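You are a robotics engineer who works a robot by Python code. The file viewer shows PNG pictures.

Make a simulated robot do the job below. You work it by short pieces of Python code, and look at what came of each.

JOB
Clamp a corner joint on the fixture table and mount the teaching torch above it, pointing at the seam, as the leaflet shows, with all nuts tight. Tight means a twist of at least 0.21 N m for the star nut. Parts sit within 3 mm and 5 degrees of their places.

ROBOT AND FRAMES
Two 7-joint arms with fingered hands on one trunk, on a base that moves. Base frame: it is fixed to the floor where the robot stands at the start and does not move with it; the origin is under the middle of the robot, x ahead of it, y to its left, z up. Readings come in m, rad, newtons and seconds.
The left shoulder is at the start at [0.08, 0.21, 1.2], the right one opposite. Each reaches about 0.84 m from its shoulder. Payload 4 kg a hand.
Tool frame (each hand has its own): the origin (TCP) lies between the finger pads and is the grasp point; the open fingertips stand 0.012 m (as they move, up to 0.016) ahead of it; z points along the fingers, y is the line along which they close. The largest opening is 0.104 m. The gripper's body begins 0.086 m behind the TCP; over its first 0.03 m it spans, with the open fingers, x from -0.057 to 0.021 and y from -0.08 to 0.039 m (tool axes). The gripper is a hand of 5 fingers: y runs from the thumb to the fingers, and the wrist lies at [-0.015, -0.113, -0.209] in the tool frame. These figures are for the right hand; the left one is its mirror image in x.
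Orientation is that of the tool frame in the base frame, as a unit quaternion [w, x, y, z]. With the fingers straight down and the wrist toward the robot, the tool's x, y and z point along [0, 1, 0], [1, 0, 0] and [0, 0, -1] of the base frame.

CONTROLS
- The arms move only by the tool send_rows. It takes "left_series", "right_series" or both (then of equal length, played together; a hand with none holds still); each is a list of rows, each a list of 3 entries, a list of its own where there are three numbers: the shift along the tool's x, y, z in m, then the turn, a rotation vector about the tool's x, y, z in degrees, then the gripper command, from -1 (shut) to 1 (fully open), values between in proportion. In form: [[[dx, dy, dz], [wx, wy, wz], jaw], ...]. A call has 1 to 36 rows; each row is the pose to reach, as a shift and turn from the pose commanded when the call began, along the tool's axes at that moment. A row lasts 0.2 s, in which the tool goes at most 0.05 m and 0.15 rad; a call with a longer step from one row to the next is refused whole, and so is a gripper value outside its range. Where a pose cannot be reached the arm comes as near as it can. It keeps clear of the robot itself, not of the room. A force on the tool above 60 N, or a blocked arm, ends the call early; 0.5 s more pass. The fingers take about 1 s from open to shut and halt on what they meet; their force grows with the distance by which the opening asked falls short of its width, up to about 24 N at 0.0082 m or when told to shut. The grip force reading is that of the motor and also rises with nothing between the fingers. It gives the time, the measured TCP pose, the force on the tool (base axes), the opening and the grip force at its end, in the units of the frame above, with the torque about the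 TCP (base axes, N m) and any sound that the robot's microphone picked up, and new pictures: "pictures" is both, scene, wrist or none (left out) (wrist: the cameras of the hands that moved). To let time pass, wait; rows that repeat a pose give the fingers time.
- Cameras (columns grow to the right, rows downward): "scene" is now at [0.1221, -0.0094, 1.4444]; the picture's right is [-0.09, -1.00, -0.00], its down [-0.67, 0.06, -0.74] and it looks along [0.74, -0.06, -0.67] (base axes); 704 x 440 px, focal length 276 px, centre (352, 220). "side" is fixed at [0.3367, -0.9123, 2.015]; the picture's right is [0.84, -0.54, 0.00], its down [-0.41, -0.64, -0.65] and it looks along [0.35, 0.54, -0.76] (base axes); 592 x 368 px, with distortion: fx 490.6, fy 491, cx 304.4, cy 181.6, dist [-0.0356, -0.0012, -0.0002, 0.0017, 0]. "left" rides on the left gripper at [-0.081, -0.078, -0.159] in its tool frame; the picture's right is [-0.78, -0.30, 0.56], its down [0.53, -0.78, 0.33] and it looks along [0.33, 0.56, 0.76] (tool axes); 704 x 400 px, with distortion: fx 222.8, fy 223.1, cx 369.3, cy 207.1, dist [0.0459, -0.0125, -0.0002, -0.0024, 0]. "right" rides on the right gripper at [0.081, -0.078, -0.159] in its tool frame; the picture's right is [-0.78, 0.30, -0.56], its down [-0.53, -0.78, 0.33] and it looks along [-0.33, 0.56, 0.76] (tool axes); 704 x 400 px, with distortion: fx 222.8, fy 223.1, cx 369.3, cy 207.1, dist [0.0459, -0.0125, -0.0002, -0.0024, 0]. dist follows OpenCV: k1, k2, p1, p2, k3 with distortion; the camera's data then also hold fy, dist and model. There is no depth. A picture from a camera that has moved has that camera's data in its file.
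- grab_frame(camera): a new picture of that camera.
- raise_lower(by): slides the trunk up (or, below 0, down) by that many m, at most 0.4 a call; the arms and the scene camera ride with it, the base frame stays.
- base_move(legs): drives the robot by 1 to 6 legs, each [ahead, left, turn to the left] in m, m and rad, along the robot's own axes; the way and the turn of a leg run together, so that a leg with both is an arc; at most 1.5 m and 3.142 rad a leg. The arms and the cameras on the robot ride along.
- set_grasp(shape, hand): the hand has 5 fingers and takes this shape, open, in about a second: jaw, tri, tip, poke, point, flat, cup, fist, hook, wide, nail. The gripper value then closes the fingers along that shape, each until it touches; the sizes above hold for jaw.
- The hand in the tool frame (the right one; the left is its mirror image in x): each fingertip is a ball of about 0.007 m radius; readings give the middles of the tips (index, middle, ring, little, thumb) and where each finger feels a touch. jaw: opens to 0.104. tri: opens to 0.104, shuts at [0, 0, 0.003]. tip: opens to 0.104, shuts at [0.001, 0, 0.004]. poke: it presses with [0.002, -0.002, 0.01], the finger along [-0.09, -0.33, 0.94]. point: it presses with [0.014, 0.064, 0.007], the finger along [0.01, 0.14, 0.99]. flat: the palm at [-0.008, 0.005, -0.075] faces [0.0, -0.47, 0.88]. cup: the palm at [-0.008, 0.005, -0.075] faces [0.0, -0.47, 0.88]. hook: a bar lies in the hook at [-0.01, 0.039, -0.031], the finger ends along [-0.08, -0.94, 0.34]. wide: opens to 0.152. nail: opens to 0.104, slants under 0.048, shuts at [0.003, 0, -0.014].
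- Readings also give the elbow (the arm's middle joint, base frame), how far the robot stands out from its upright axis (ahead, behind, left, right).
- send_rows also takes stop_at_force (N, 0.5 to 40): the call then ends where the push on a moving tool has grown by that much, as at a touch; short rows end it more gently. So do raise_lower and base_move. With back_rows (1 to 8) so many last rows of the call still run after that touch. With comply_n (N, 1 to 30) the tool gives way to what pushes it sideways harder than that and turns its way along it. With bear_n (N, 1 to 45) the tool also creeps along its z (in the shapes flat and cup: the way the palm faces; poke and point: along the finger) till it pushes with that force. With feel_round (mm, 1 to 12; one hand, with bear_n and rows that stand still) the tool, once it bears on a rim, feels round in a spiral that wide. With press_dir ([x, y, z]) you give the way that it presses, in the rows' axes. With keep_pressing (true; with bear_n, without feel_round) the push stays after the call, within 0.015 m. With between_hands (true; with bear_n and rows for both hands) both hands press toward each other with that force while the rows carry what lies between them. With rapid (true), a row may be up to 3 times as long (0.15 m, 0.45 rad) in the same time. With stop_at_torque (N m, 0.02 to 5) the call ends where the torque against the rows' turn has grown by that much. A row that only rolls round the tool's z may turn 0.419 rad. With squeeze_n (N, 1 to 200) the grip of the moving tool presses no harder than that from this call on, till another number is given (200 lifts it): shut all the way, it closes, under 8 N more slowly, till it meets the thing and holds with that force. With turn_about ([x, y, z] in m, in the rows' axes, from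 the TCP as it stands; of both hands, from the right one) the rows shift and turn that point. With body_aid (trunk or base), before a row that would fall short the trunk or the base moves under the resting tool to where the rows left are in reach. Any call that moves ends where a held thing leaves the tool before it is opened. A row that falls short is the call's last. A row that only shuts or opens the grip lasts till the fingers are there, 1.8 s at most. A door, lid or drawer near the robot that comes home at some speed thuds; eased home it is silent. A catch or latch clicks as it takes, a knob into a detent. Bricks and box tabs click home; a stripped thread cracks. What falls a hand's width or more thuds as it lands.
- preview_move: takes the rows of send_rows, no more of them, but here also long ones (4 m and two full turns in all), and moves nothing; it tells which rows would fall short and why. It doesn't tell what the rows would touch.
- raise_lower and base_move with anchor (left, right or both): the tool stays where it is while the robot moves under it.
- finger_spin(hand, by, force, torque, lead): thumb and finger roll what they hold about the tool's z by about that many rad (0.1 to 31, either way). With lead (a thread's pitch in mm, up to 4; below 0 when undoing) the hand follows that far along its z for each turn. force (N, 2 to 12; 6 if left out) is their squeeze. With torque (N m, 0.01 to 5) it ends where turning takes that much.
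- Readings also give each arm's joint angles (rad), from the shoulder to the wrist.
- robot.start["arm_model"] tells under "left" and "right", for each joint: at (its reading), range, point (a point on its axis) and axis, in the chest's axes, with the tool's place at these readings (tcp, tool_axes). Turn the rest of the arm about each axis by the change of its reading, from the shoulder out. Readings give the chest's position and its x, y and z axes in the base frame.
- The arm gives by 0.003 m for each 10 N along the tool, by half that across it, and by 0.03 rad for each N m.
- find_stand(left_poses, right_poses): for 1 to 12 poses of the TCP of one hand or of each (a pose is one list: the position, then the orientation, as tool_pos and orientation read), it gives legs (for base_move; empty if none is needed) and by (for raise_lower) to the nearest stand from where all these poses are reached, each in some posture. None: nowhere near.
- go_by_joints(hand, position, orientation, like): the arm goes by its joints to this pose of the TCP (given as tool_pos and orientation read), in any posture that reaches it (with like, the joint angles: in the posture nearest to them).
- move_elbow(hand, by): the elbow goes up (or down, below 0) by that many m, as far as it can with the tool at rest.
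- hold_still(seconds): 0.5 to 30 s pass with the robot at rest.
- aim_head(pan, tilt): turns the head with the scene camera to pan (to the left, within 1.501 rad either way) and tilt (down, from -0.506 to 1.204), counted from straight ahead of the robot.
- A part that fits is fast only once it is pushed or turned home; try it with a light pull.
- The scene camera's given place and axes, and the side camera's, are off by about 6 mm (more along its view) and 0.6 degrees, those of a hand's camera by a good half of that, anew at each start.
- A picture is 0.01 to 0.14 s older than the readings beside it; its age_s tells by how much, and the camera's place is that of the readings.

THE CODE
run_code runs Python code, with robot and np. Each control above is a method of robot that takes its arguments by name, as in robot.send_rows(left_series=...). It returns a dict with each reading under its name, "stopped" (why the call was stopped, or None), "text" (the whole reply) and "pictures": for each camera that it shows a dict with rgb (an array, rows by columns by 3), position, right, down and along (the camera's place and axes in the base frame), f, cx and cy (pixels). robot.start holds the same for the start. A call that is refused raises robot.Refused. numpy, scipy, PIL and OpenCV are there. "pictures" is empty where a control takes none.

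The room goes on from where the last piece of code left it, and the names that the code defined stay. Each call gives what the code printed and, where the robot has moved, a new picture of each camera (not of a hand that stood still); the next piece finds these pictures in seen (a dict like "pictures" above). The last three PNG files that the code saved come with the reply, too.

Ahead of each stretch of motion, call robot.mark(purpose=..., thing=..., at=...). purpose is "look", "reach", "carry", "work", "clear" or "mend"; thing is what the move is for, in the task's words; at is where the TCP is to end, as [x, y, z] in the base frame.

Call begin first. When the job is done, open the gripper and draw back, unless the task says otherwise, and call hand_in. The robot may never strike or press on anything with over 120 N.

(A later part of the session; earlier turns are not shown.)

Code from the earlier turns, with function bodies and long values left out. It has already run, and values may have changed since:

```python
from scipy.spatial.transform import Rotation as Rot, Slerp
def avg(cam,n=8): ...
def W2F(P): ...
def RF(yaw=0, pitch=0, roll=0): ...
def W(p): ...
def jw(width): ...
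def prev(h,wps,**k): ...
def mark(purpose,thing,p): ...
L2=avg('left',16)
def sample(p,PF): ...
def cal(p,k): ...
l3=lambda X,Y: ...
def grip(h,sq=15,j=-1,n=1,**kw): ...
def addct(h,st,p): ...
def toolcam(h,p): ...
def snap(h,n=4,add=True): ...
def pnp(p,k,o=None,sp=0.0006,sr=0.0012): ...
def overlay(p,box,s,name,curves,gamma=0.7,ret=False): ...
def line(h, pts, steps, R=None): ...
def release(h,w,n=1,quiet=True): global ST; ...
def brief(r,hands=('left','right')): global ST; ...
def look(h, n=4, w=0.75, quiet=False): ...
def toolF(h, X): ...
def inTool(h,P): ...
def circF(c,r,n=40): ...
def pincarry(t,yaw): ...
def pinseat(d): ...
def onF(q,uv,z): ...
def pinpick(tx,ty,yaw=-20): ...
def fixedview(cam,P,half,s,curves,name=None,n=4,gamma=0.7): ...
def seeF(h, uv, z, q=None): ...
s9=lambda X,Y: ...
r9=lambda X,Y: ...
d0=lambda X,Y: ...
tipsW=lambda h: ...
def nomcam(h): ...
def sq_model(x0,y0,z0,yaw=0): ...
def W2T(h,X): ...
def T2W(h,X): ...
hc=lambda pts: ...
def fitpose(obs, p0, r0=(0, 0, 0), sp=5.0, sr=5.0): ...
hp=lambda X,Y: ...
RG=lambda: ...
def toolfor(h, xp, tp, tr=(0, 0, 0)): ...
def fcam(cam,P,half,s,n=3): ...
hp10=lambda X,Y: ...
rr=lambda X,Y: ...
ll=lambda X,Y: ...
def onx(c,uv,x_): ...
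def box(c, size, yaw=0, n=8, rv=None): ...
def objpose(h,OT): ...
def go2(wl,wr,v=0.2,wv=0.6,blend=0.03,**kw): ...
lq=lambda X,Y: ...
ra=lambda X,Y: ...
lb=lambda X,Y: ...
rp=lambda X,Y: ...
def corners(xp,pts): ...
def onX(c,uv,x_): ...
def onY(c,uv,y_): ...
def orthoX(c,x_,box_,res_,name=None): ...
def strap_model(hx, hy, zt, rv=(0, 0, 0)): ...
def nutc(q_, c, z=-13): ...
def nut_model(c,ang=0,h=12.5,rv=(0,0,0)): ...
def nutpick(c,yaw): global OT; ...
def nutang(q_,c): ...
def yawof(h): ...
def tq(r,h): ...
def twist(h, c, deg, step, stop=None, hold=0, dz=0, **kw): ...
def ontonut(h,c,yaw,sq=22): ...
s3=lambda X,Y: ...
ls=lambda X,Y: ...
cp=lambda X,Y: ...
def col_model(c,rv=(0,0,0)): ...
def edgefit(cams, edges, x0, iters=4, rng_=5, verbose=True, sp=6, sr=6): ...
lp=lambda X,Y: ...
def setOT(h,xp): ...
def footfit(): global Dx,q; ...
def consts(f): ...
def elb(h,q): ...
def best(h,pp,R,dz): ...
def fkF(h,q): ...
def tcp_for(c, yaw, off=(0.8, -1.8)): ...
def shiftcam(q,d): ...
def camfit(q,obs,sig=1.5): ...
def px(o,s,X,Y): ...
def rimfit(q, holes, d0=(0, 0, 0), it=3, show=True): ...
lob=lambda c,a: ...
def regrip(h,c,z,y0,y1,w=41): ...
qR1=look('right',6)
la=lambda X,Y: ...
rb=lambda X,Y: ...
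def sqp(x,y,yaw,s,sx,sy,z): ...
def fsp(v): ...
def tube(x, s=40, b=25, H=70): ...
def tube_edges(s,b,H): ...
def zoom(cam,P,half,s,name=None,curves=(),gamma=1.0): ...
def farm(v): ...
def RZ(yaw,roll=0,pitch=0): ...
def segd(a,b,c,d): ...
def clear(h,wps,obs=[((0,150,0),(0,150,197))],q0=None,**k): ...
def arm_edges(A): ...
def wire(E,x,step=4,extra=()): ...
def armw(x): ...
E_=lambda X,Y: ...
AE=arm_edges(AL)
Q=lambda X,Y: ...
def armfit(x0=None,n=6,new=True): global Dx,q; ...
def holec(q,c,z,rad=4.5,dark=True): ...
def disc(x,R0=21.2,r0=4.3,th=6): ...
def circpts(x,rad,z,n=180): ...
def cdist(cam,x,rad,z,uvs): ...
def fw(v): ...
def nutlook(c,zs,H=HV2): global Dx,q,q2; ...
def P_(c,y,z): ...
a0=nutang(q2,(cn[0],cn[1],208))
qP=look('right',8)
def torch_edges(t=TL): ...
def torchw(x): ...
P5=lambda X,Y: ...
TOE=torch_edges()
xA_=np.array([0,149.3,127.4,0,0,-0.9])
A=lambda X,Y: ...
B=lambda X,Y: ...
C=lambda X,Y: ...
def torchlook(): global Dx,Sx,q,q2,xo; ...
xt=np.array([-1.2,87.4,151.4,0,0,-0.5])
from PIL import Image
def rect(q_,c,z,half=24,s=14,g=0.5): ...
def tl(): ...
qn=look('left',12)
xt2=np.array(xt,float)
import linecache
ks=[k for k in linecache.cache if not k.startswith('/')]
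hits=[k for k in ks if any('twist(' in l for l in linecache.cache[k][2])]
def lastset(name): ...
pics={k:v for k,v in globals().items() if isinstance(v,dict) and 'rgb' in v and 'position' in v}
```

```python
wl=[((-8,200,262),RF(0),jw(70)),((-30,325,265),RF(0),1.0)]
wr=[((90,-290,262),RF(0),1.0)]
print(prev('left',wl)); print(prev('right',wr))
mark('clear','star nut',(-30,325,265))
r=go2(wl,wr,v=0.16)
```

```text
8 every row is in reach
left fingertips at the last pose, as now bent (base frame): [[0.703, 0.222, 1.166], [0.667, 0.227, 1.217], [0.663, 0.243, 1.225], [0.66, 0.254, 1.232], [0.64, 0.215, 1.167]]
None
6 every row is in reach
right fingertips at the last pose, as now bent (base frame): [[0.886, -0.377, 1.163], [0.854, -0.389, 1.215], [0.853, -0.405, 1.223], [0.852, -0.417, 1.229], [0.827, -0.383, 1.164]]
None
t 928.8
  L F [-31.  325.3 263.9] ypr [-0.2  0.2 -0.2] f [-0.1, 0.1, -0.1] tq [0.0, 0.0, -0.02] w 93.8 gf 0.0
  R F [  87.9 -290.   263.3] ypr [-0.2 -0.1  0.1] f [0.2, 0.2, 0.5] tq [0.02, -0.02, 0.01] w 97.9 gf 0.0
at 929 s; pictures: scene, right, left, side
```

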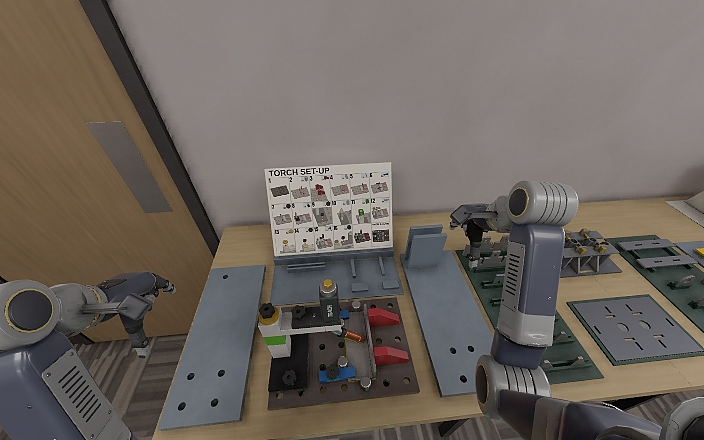

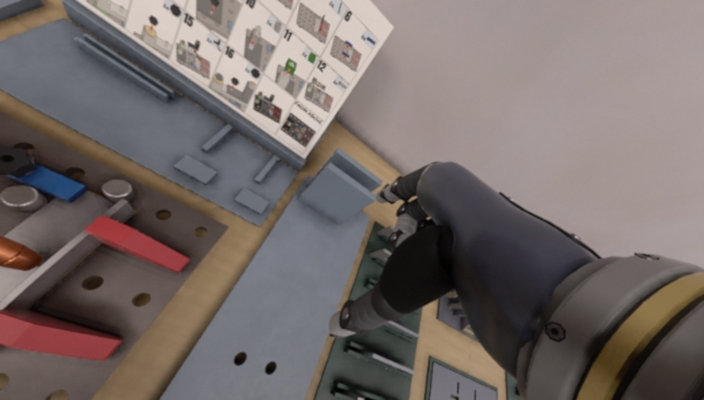

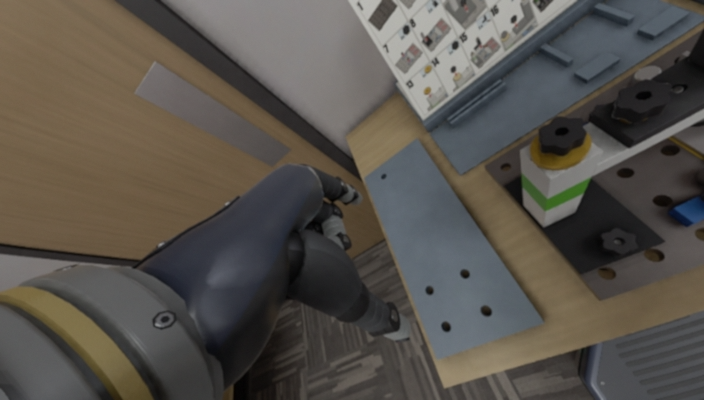

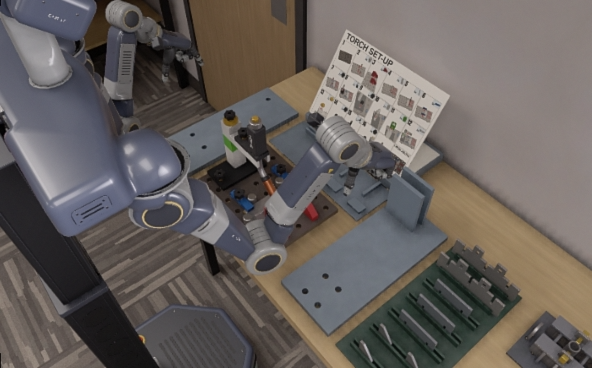

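```python
qF=look('left',12); qFR=look('right',8)
ims=[]
for name,q_,c_,z in [('col now',qF,(0,150),208),('col qP',qP,(0,150),208),('torch now',qF,(0.7,87.5),185.3),('foot qR1',qR1,(-75,125),33.5),('foot now',qF,(-75,125),33.5),('foot qn',qn,(-75,125),33.5)]:
    try:
        cn=nutc(q_,c_,z); print(name,np.round(cn,1),np.round(nutang(q_,(cn[0],cn[1],z)),1))
        if not np.all(np.isfinite(cn)): cn=c_
    except Exception as e: print(name,e); cn=c_
    ims.append(rect(q_,cn,z,half=22,s=8))
Image.fromarray(np.vstack([np.hstack(ims[:3]),np.hstack(ims[3:])])).save('n1.png')
qS=cal(avg('scene',12),'S')
zoom(qS,(0,0,80),(90,75),6,'n2.png',gamma=0.85)
```

```text
look 2 holes; cam-reading [ 0.9 -0.9 -0.2] -> F [-30.4 324.5 263.7]
  look 2 holes; cam-reading [ 1.9 -1.1 -2. ] -> F [  89.2 -290.9  261.8]
col now [ -0.8 151. ] [-27.4   4.9]
code76:7: RuntimeWarning: All-NaN slice encountered
  bg=np.nanmedian(v[(np.hypot(X,Y)>5.3)&mk]); lo=np.nanmin(v[mk]); w=np.clip((bg-v)/(bg-lo)-0.3,0,0.4)*mk; w=np.nan_to_num(w)
code76:8: RuntimeWarning: invalid value encountered in scalar divide
  c=c+[(w*X).sum()/w.sum(),(w*Y).sum()/w.sum()]
code76:7: RuntimeWarning: invalid value encountered in divide
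  bg=np.nanmedian(v[(np.hypot(X,Y)>5.3)&mk]); lo=np.nanmin(v[mk]); w=np.clip((bg-v)/(bg-lo)-0.3,0,0.4)*mk; w=np.nan_to_num(w)
col qP [nan nan] [nan nan]
torch now [ 0.4 87.1] [18.   0.9]
foot qR1 [-75.1 124.3] [-28.5   2. ]
foot now [-75.4 123. ] [-26.6   2.6]
foot qn [-75.1 127.3] [-29.8   1.6]
box (np.int64(249), np.int64(255), np.int64(429), np.int64(405)) s 6
at 934 s; pictures: n1.png, n2.png
```

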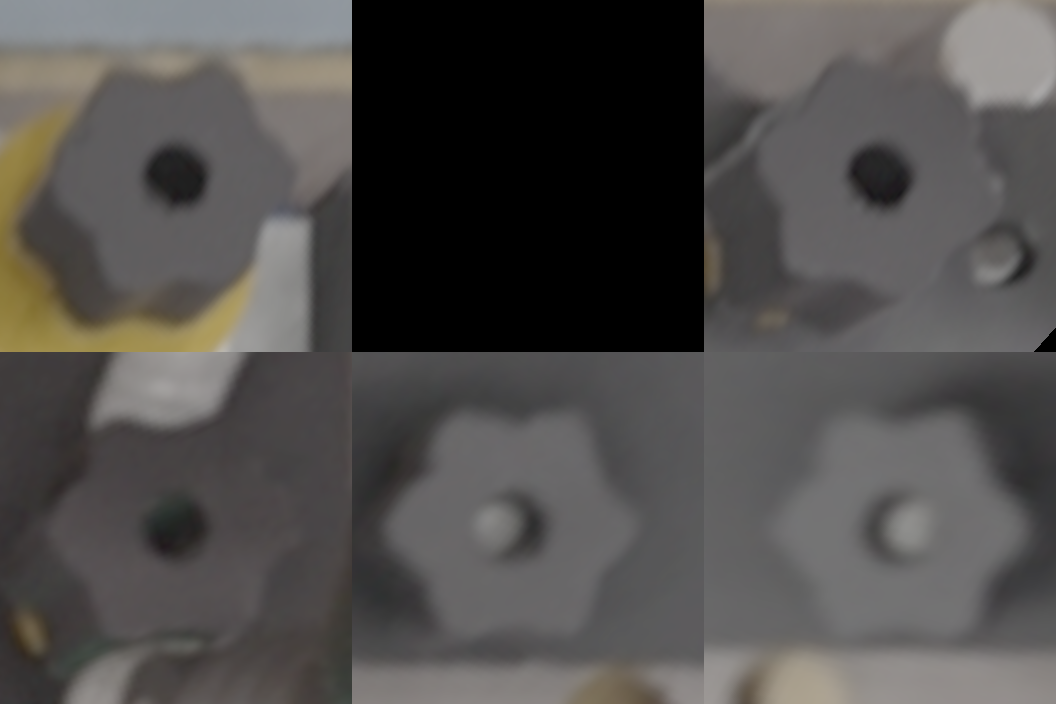

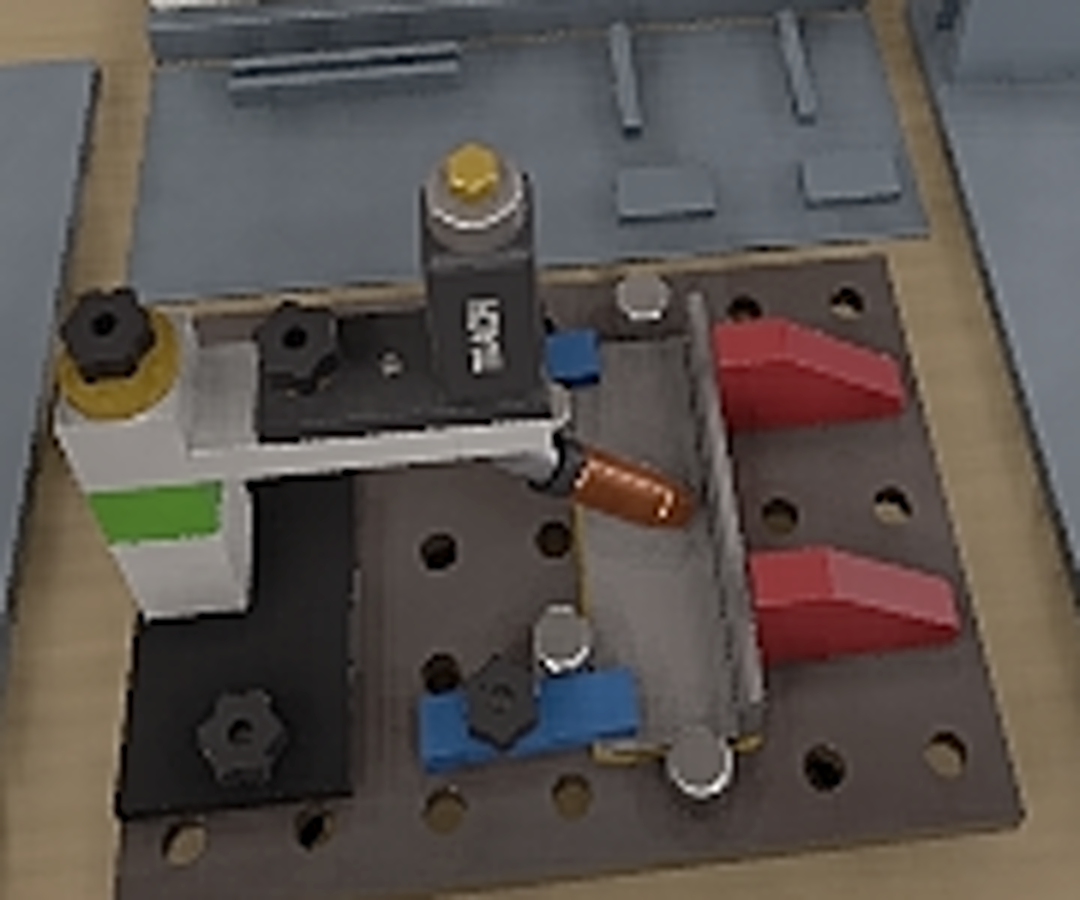

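```python
im=Image.fromarray(L2['rgb']); im.resize((1408,800),Image.LANCZOS).save('n1.png')
qD=cal(avg('side',10),'D')
x0=np.array([0.6,87.5,151.4,0,0,0.])
xf=edgefit([(qn,1,[0,1,2,3,4,11,12,13]),(qS,1,[0,2,3,11,12,13]),(qF,1,[0,1,2,3,4,5,6])],TOE,x0,rng_=2,sp=2,sr=2)
Rm=Rot.from_rotvec(xf[3:],degrees=True).as_matrix(); print('tip',np.round(Rm@np.array([0,-143,-130.])+xf[:3],1))
zoom(qFR,(0,-60,20),(110,100),4,'n2.png',curves=torchw(xf),gamma=0.8)
```

```text
edgefit [  1.93  87.75 151.5   -0.05  -0.62  -4.04] n 142 inl 0.53
tip [ -6.7 -55.1  21.6]
box (0, np.int64(164), np.int64(149), np.int64(364)) s 4
at 936 s; pictures: n1.png, n2.png
```

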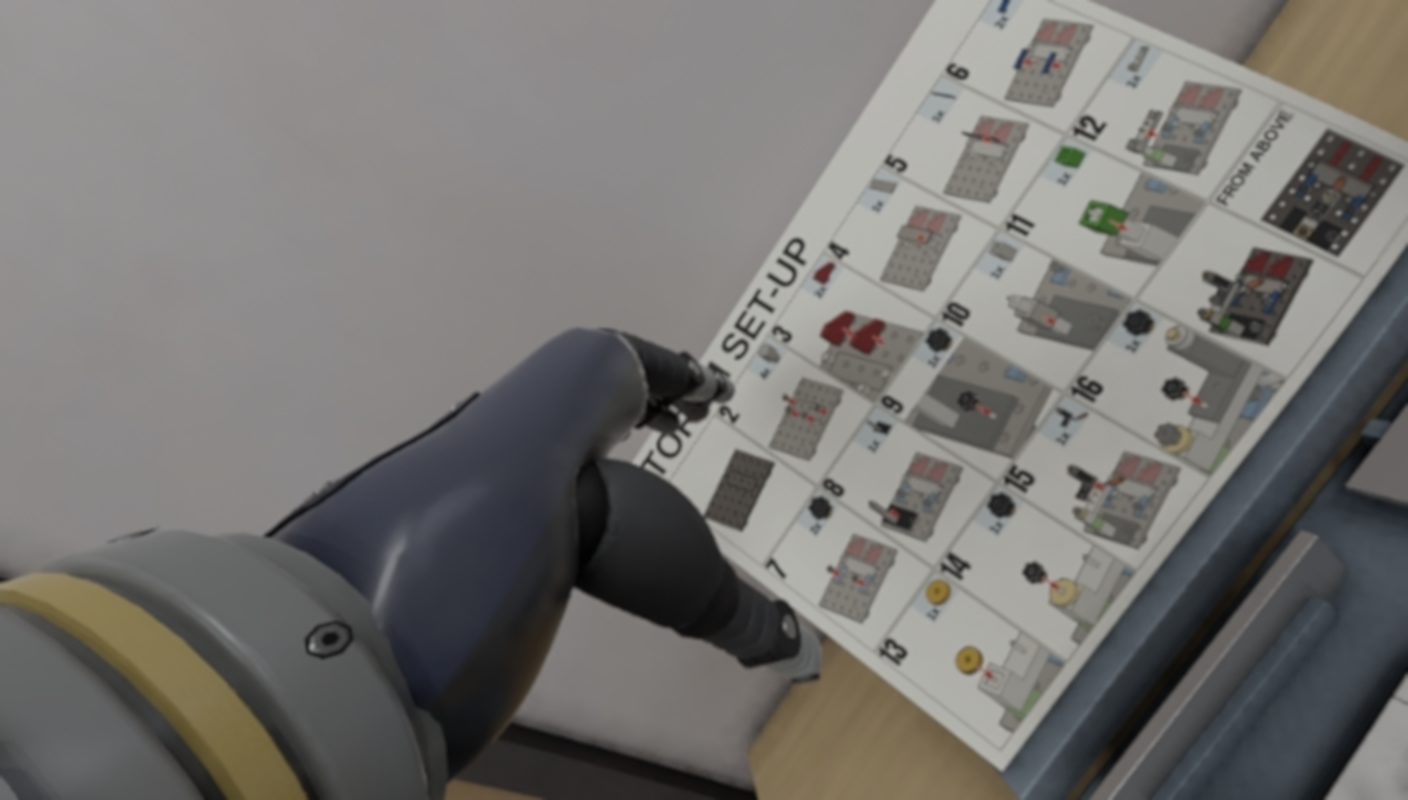

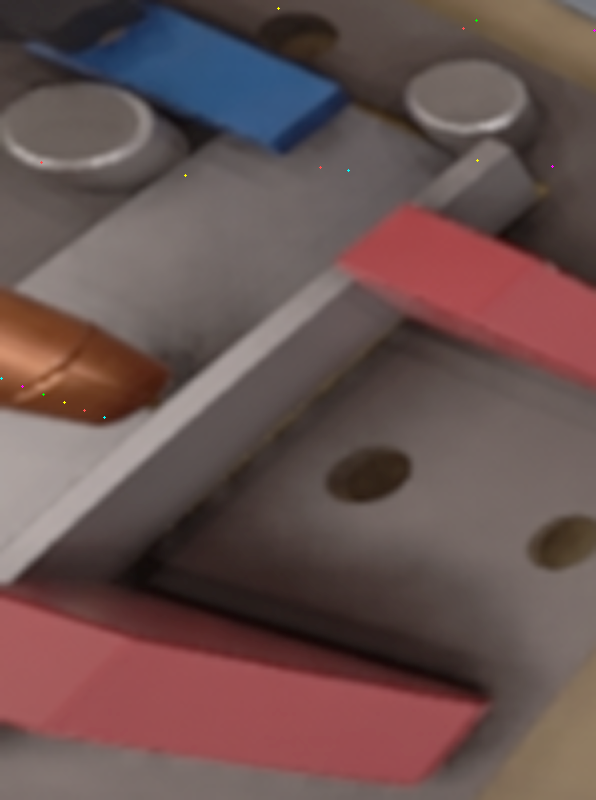

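```python
def nozline(dx): return np.array([W((dx+0.0*t,-9.5-46*t,69.4-48*t)) for t in np.linspace(0,1.15,24)])
ims=[]
for q_,hw,s in ((qFR,(40,40),6),(qn,(30,30),8),(qS,(20,20),12),(qD,(20,20),12)):
    a=zoom(q_,(0,-38,40),hw,s,None,[nozline(0)],gamma=0.85); a=np.array(a)
    pad=np.zeros((480,480,3),np.uint8); pad[:a.shape[0],:a.shape[1]]=a[:480,:480]; ims.append(pad)
Image.fromarray(np.vstack([np.hstack(ims[:2]),np.hstack(ims[2:])])).save('n1.png')
# centre of the copper nozzle in x, from the colour mask in the left picture
for nm,q_ in (('left',qn),('right',qFR),('scene',qS)):
    out=[]
    for t in (0.45,0.6,0.75):
        xs=np.arange(-16,16.01,0.25); P=np.stack([xs,0*xs-9.5-46*t,0*xs+69.4-48*t],-1)/1000
        v=sample(q_,P[None])[0]; m_=(v[:,0]-v[:,2])/(v.sum(1)+20)>0.12
        out.append((round(xs[m_].min(),1),round(xs[m_].max(),1)) if m_.any() else None)
    print(nm,out)
```

```text
box (0, np.int64(210), np.int64(40), np.int64(290)) s 6
box (np.int64(504), np.int64(200), np.int64(564), np.int64(260)) s 8
box (np.int64(335), np.int64(316), np.int64(375), np.int64(356)) s 12
box (np.int64(252), np.int64(172), np.int64(292), np.int64(212)) s 12
left [(np.float64(-13.0), np.float64(10.2)), (np.float64(-13.2), np.float64(10.5)), (np.float64(-12.2), np.float64(10.5))]
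right [None, (np.float64(1.5), np.float64(11.0)), (np.float64(-10.2), np.float64(10.8))]
scene [(np.float64(-16.0), np.float64(12.0)), (np.float64(-16.0), np.float64(12.8)), (np.float64(-14.2), np.float64(12.8))]
at 936 s; pictures: n1.png
```

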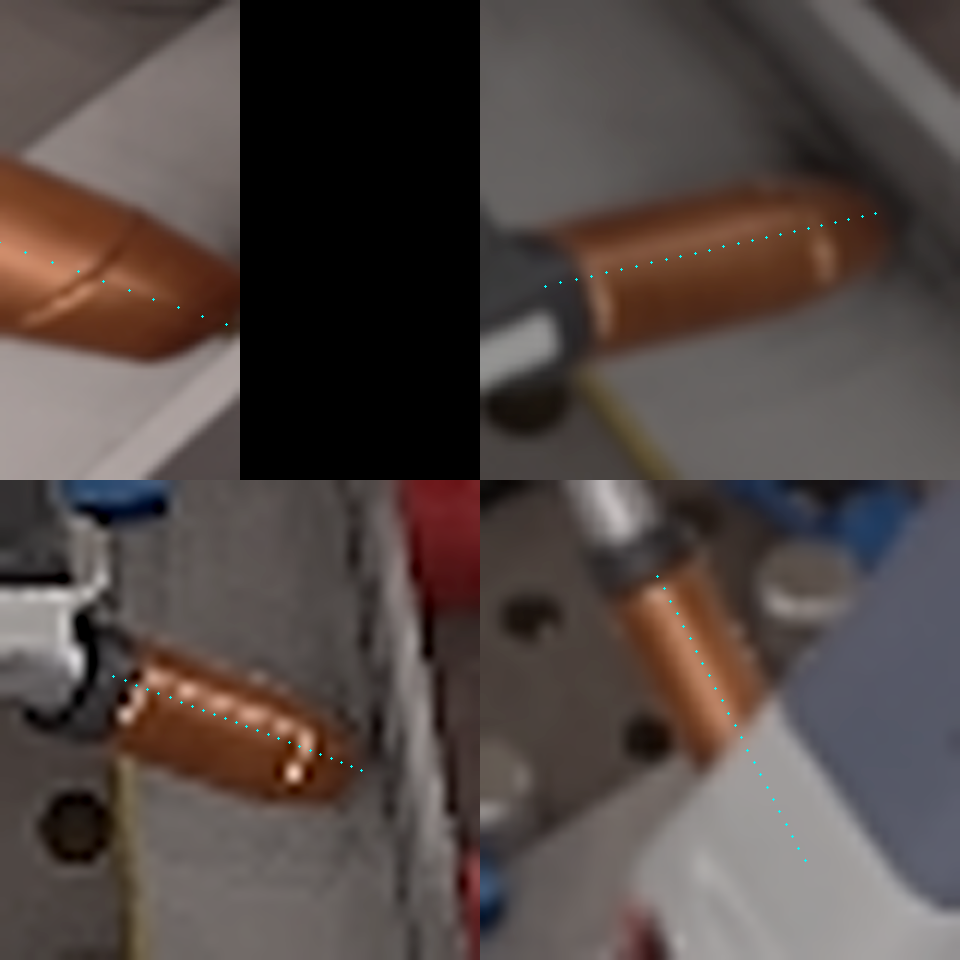

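Request:
hand_in()

```text
Handed in.
```

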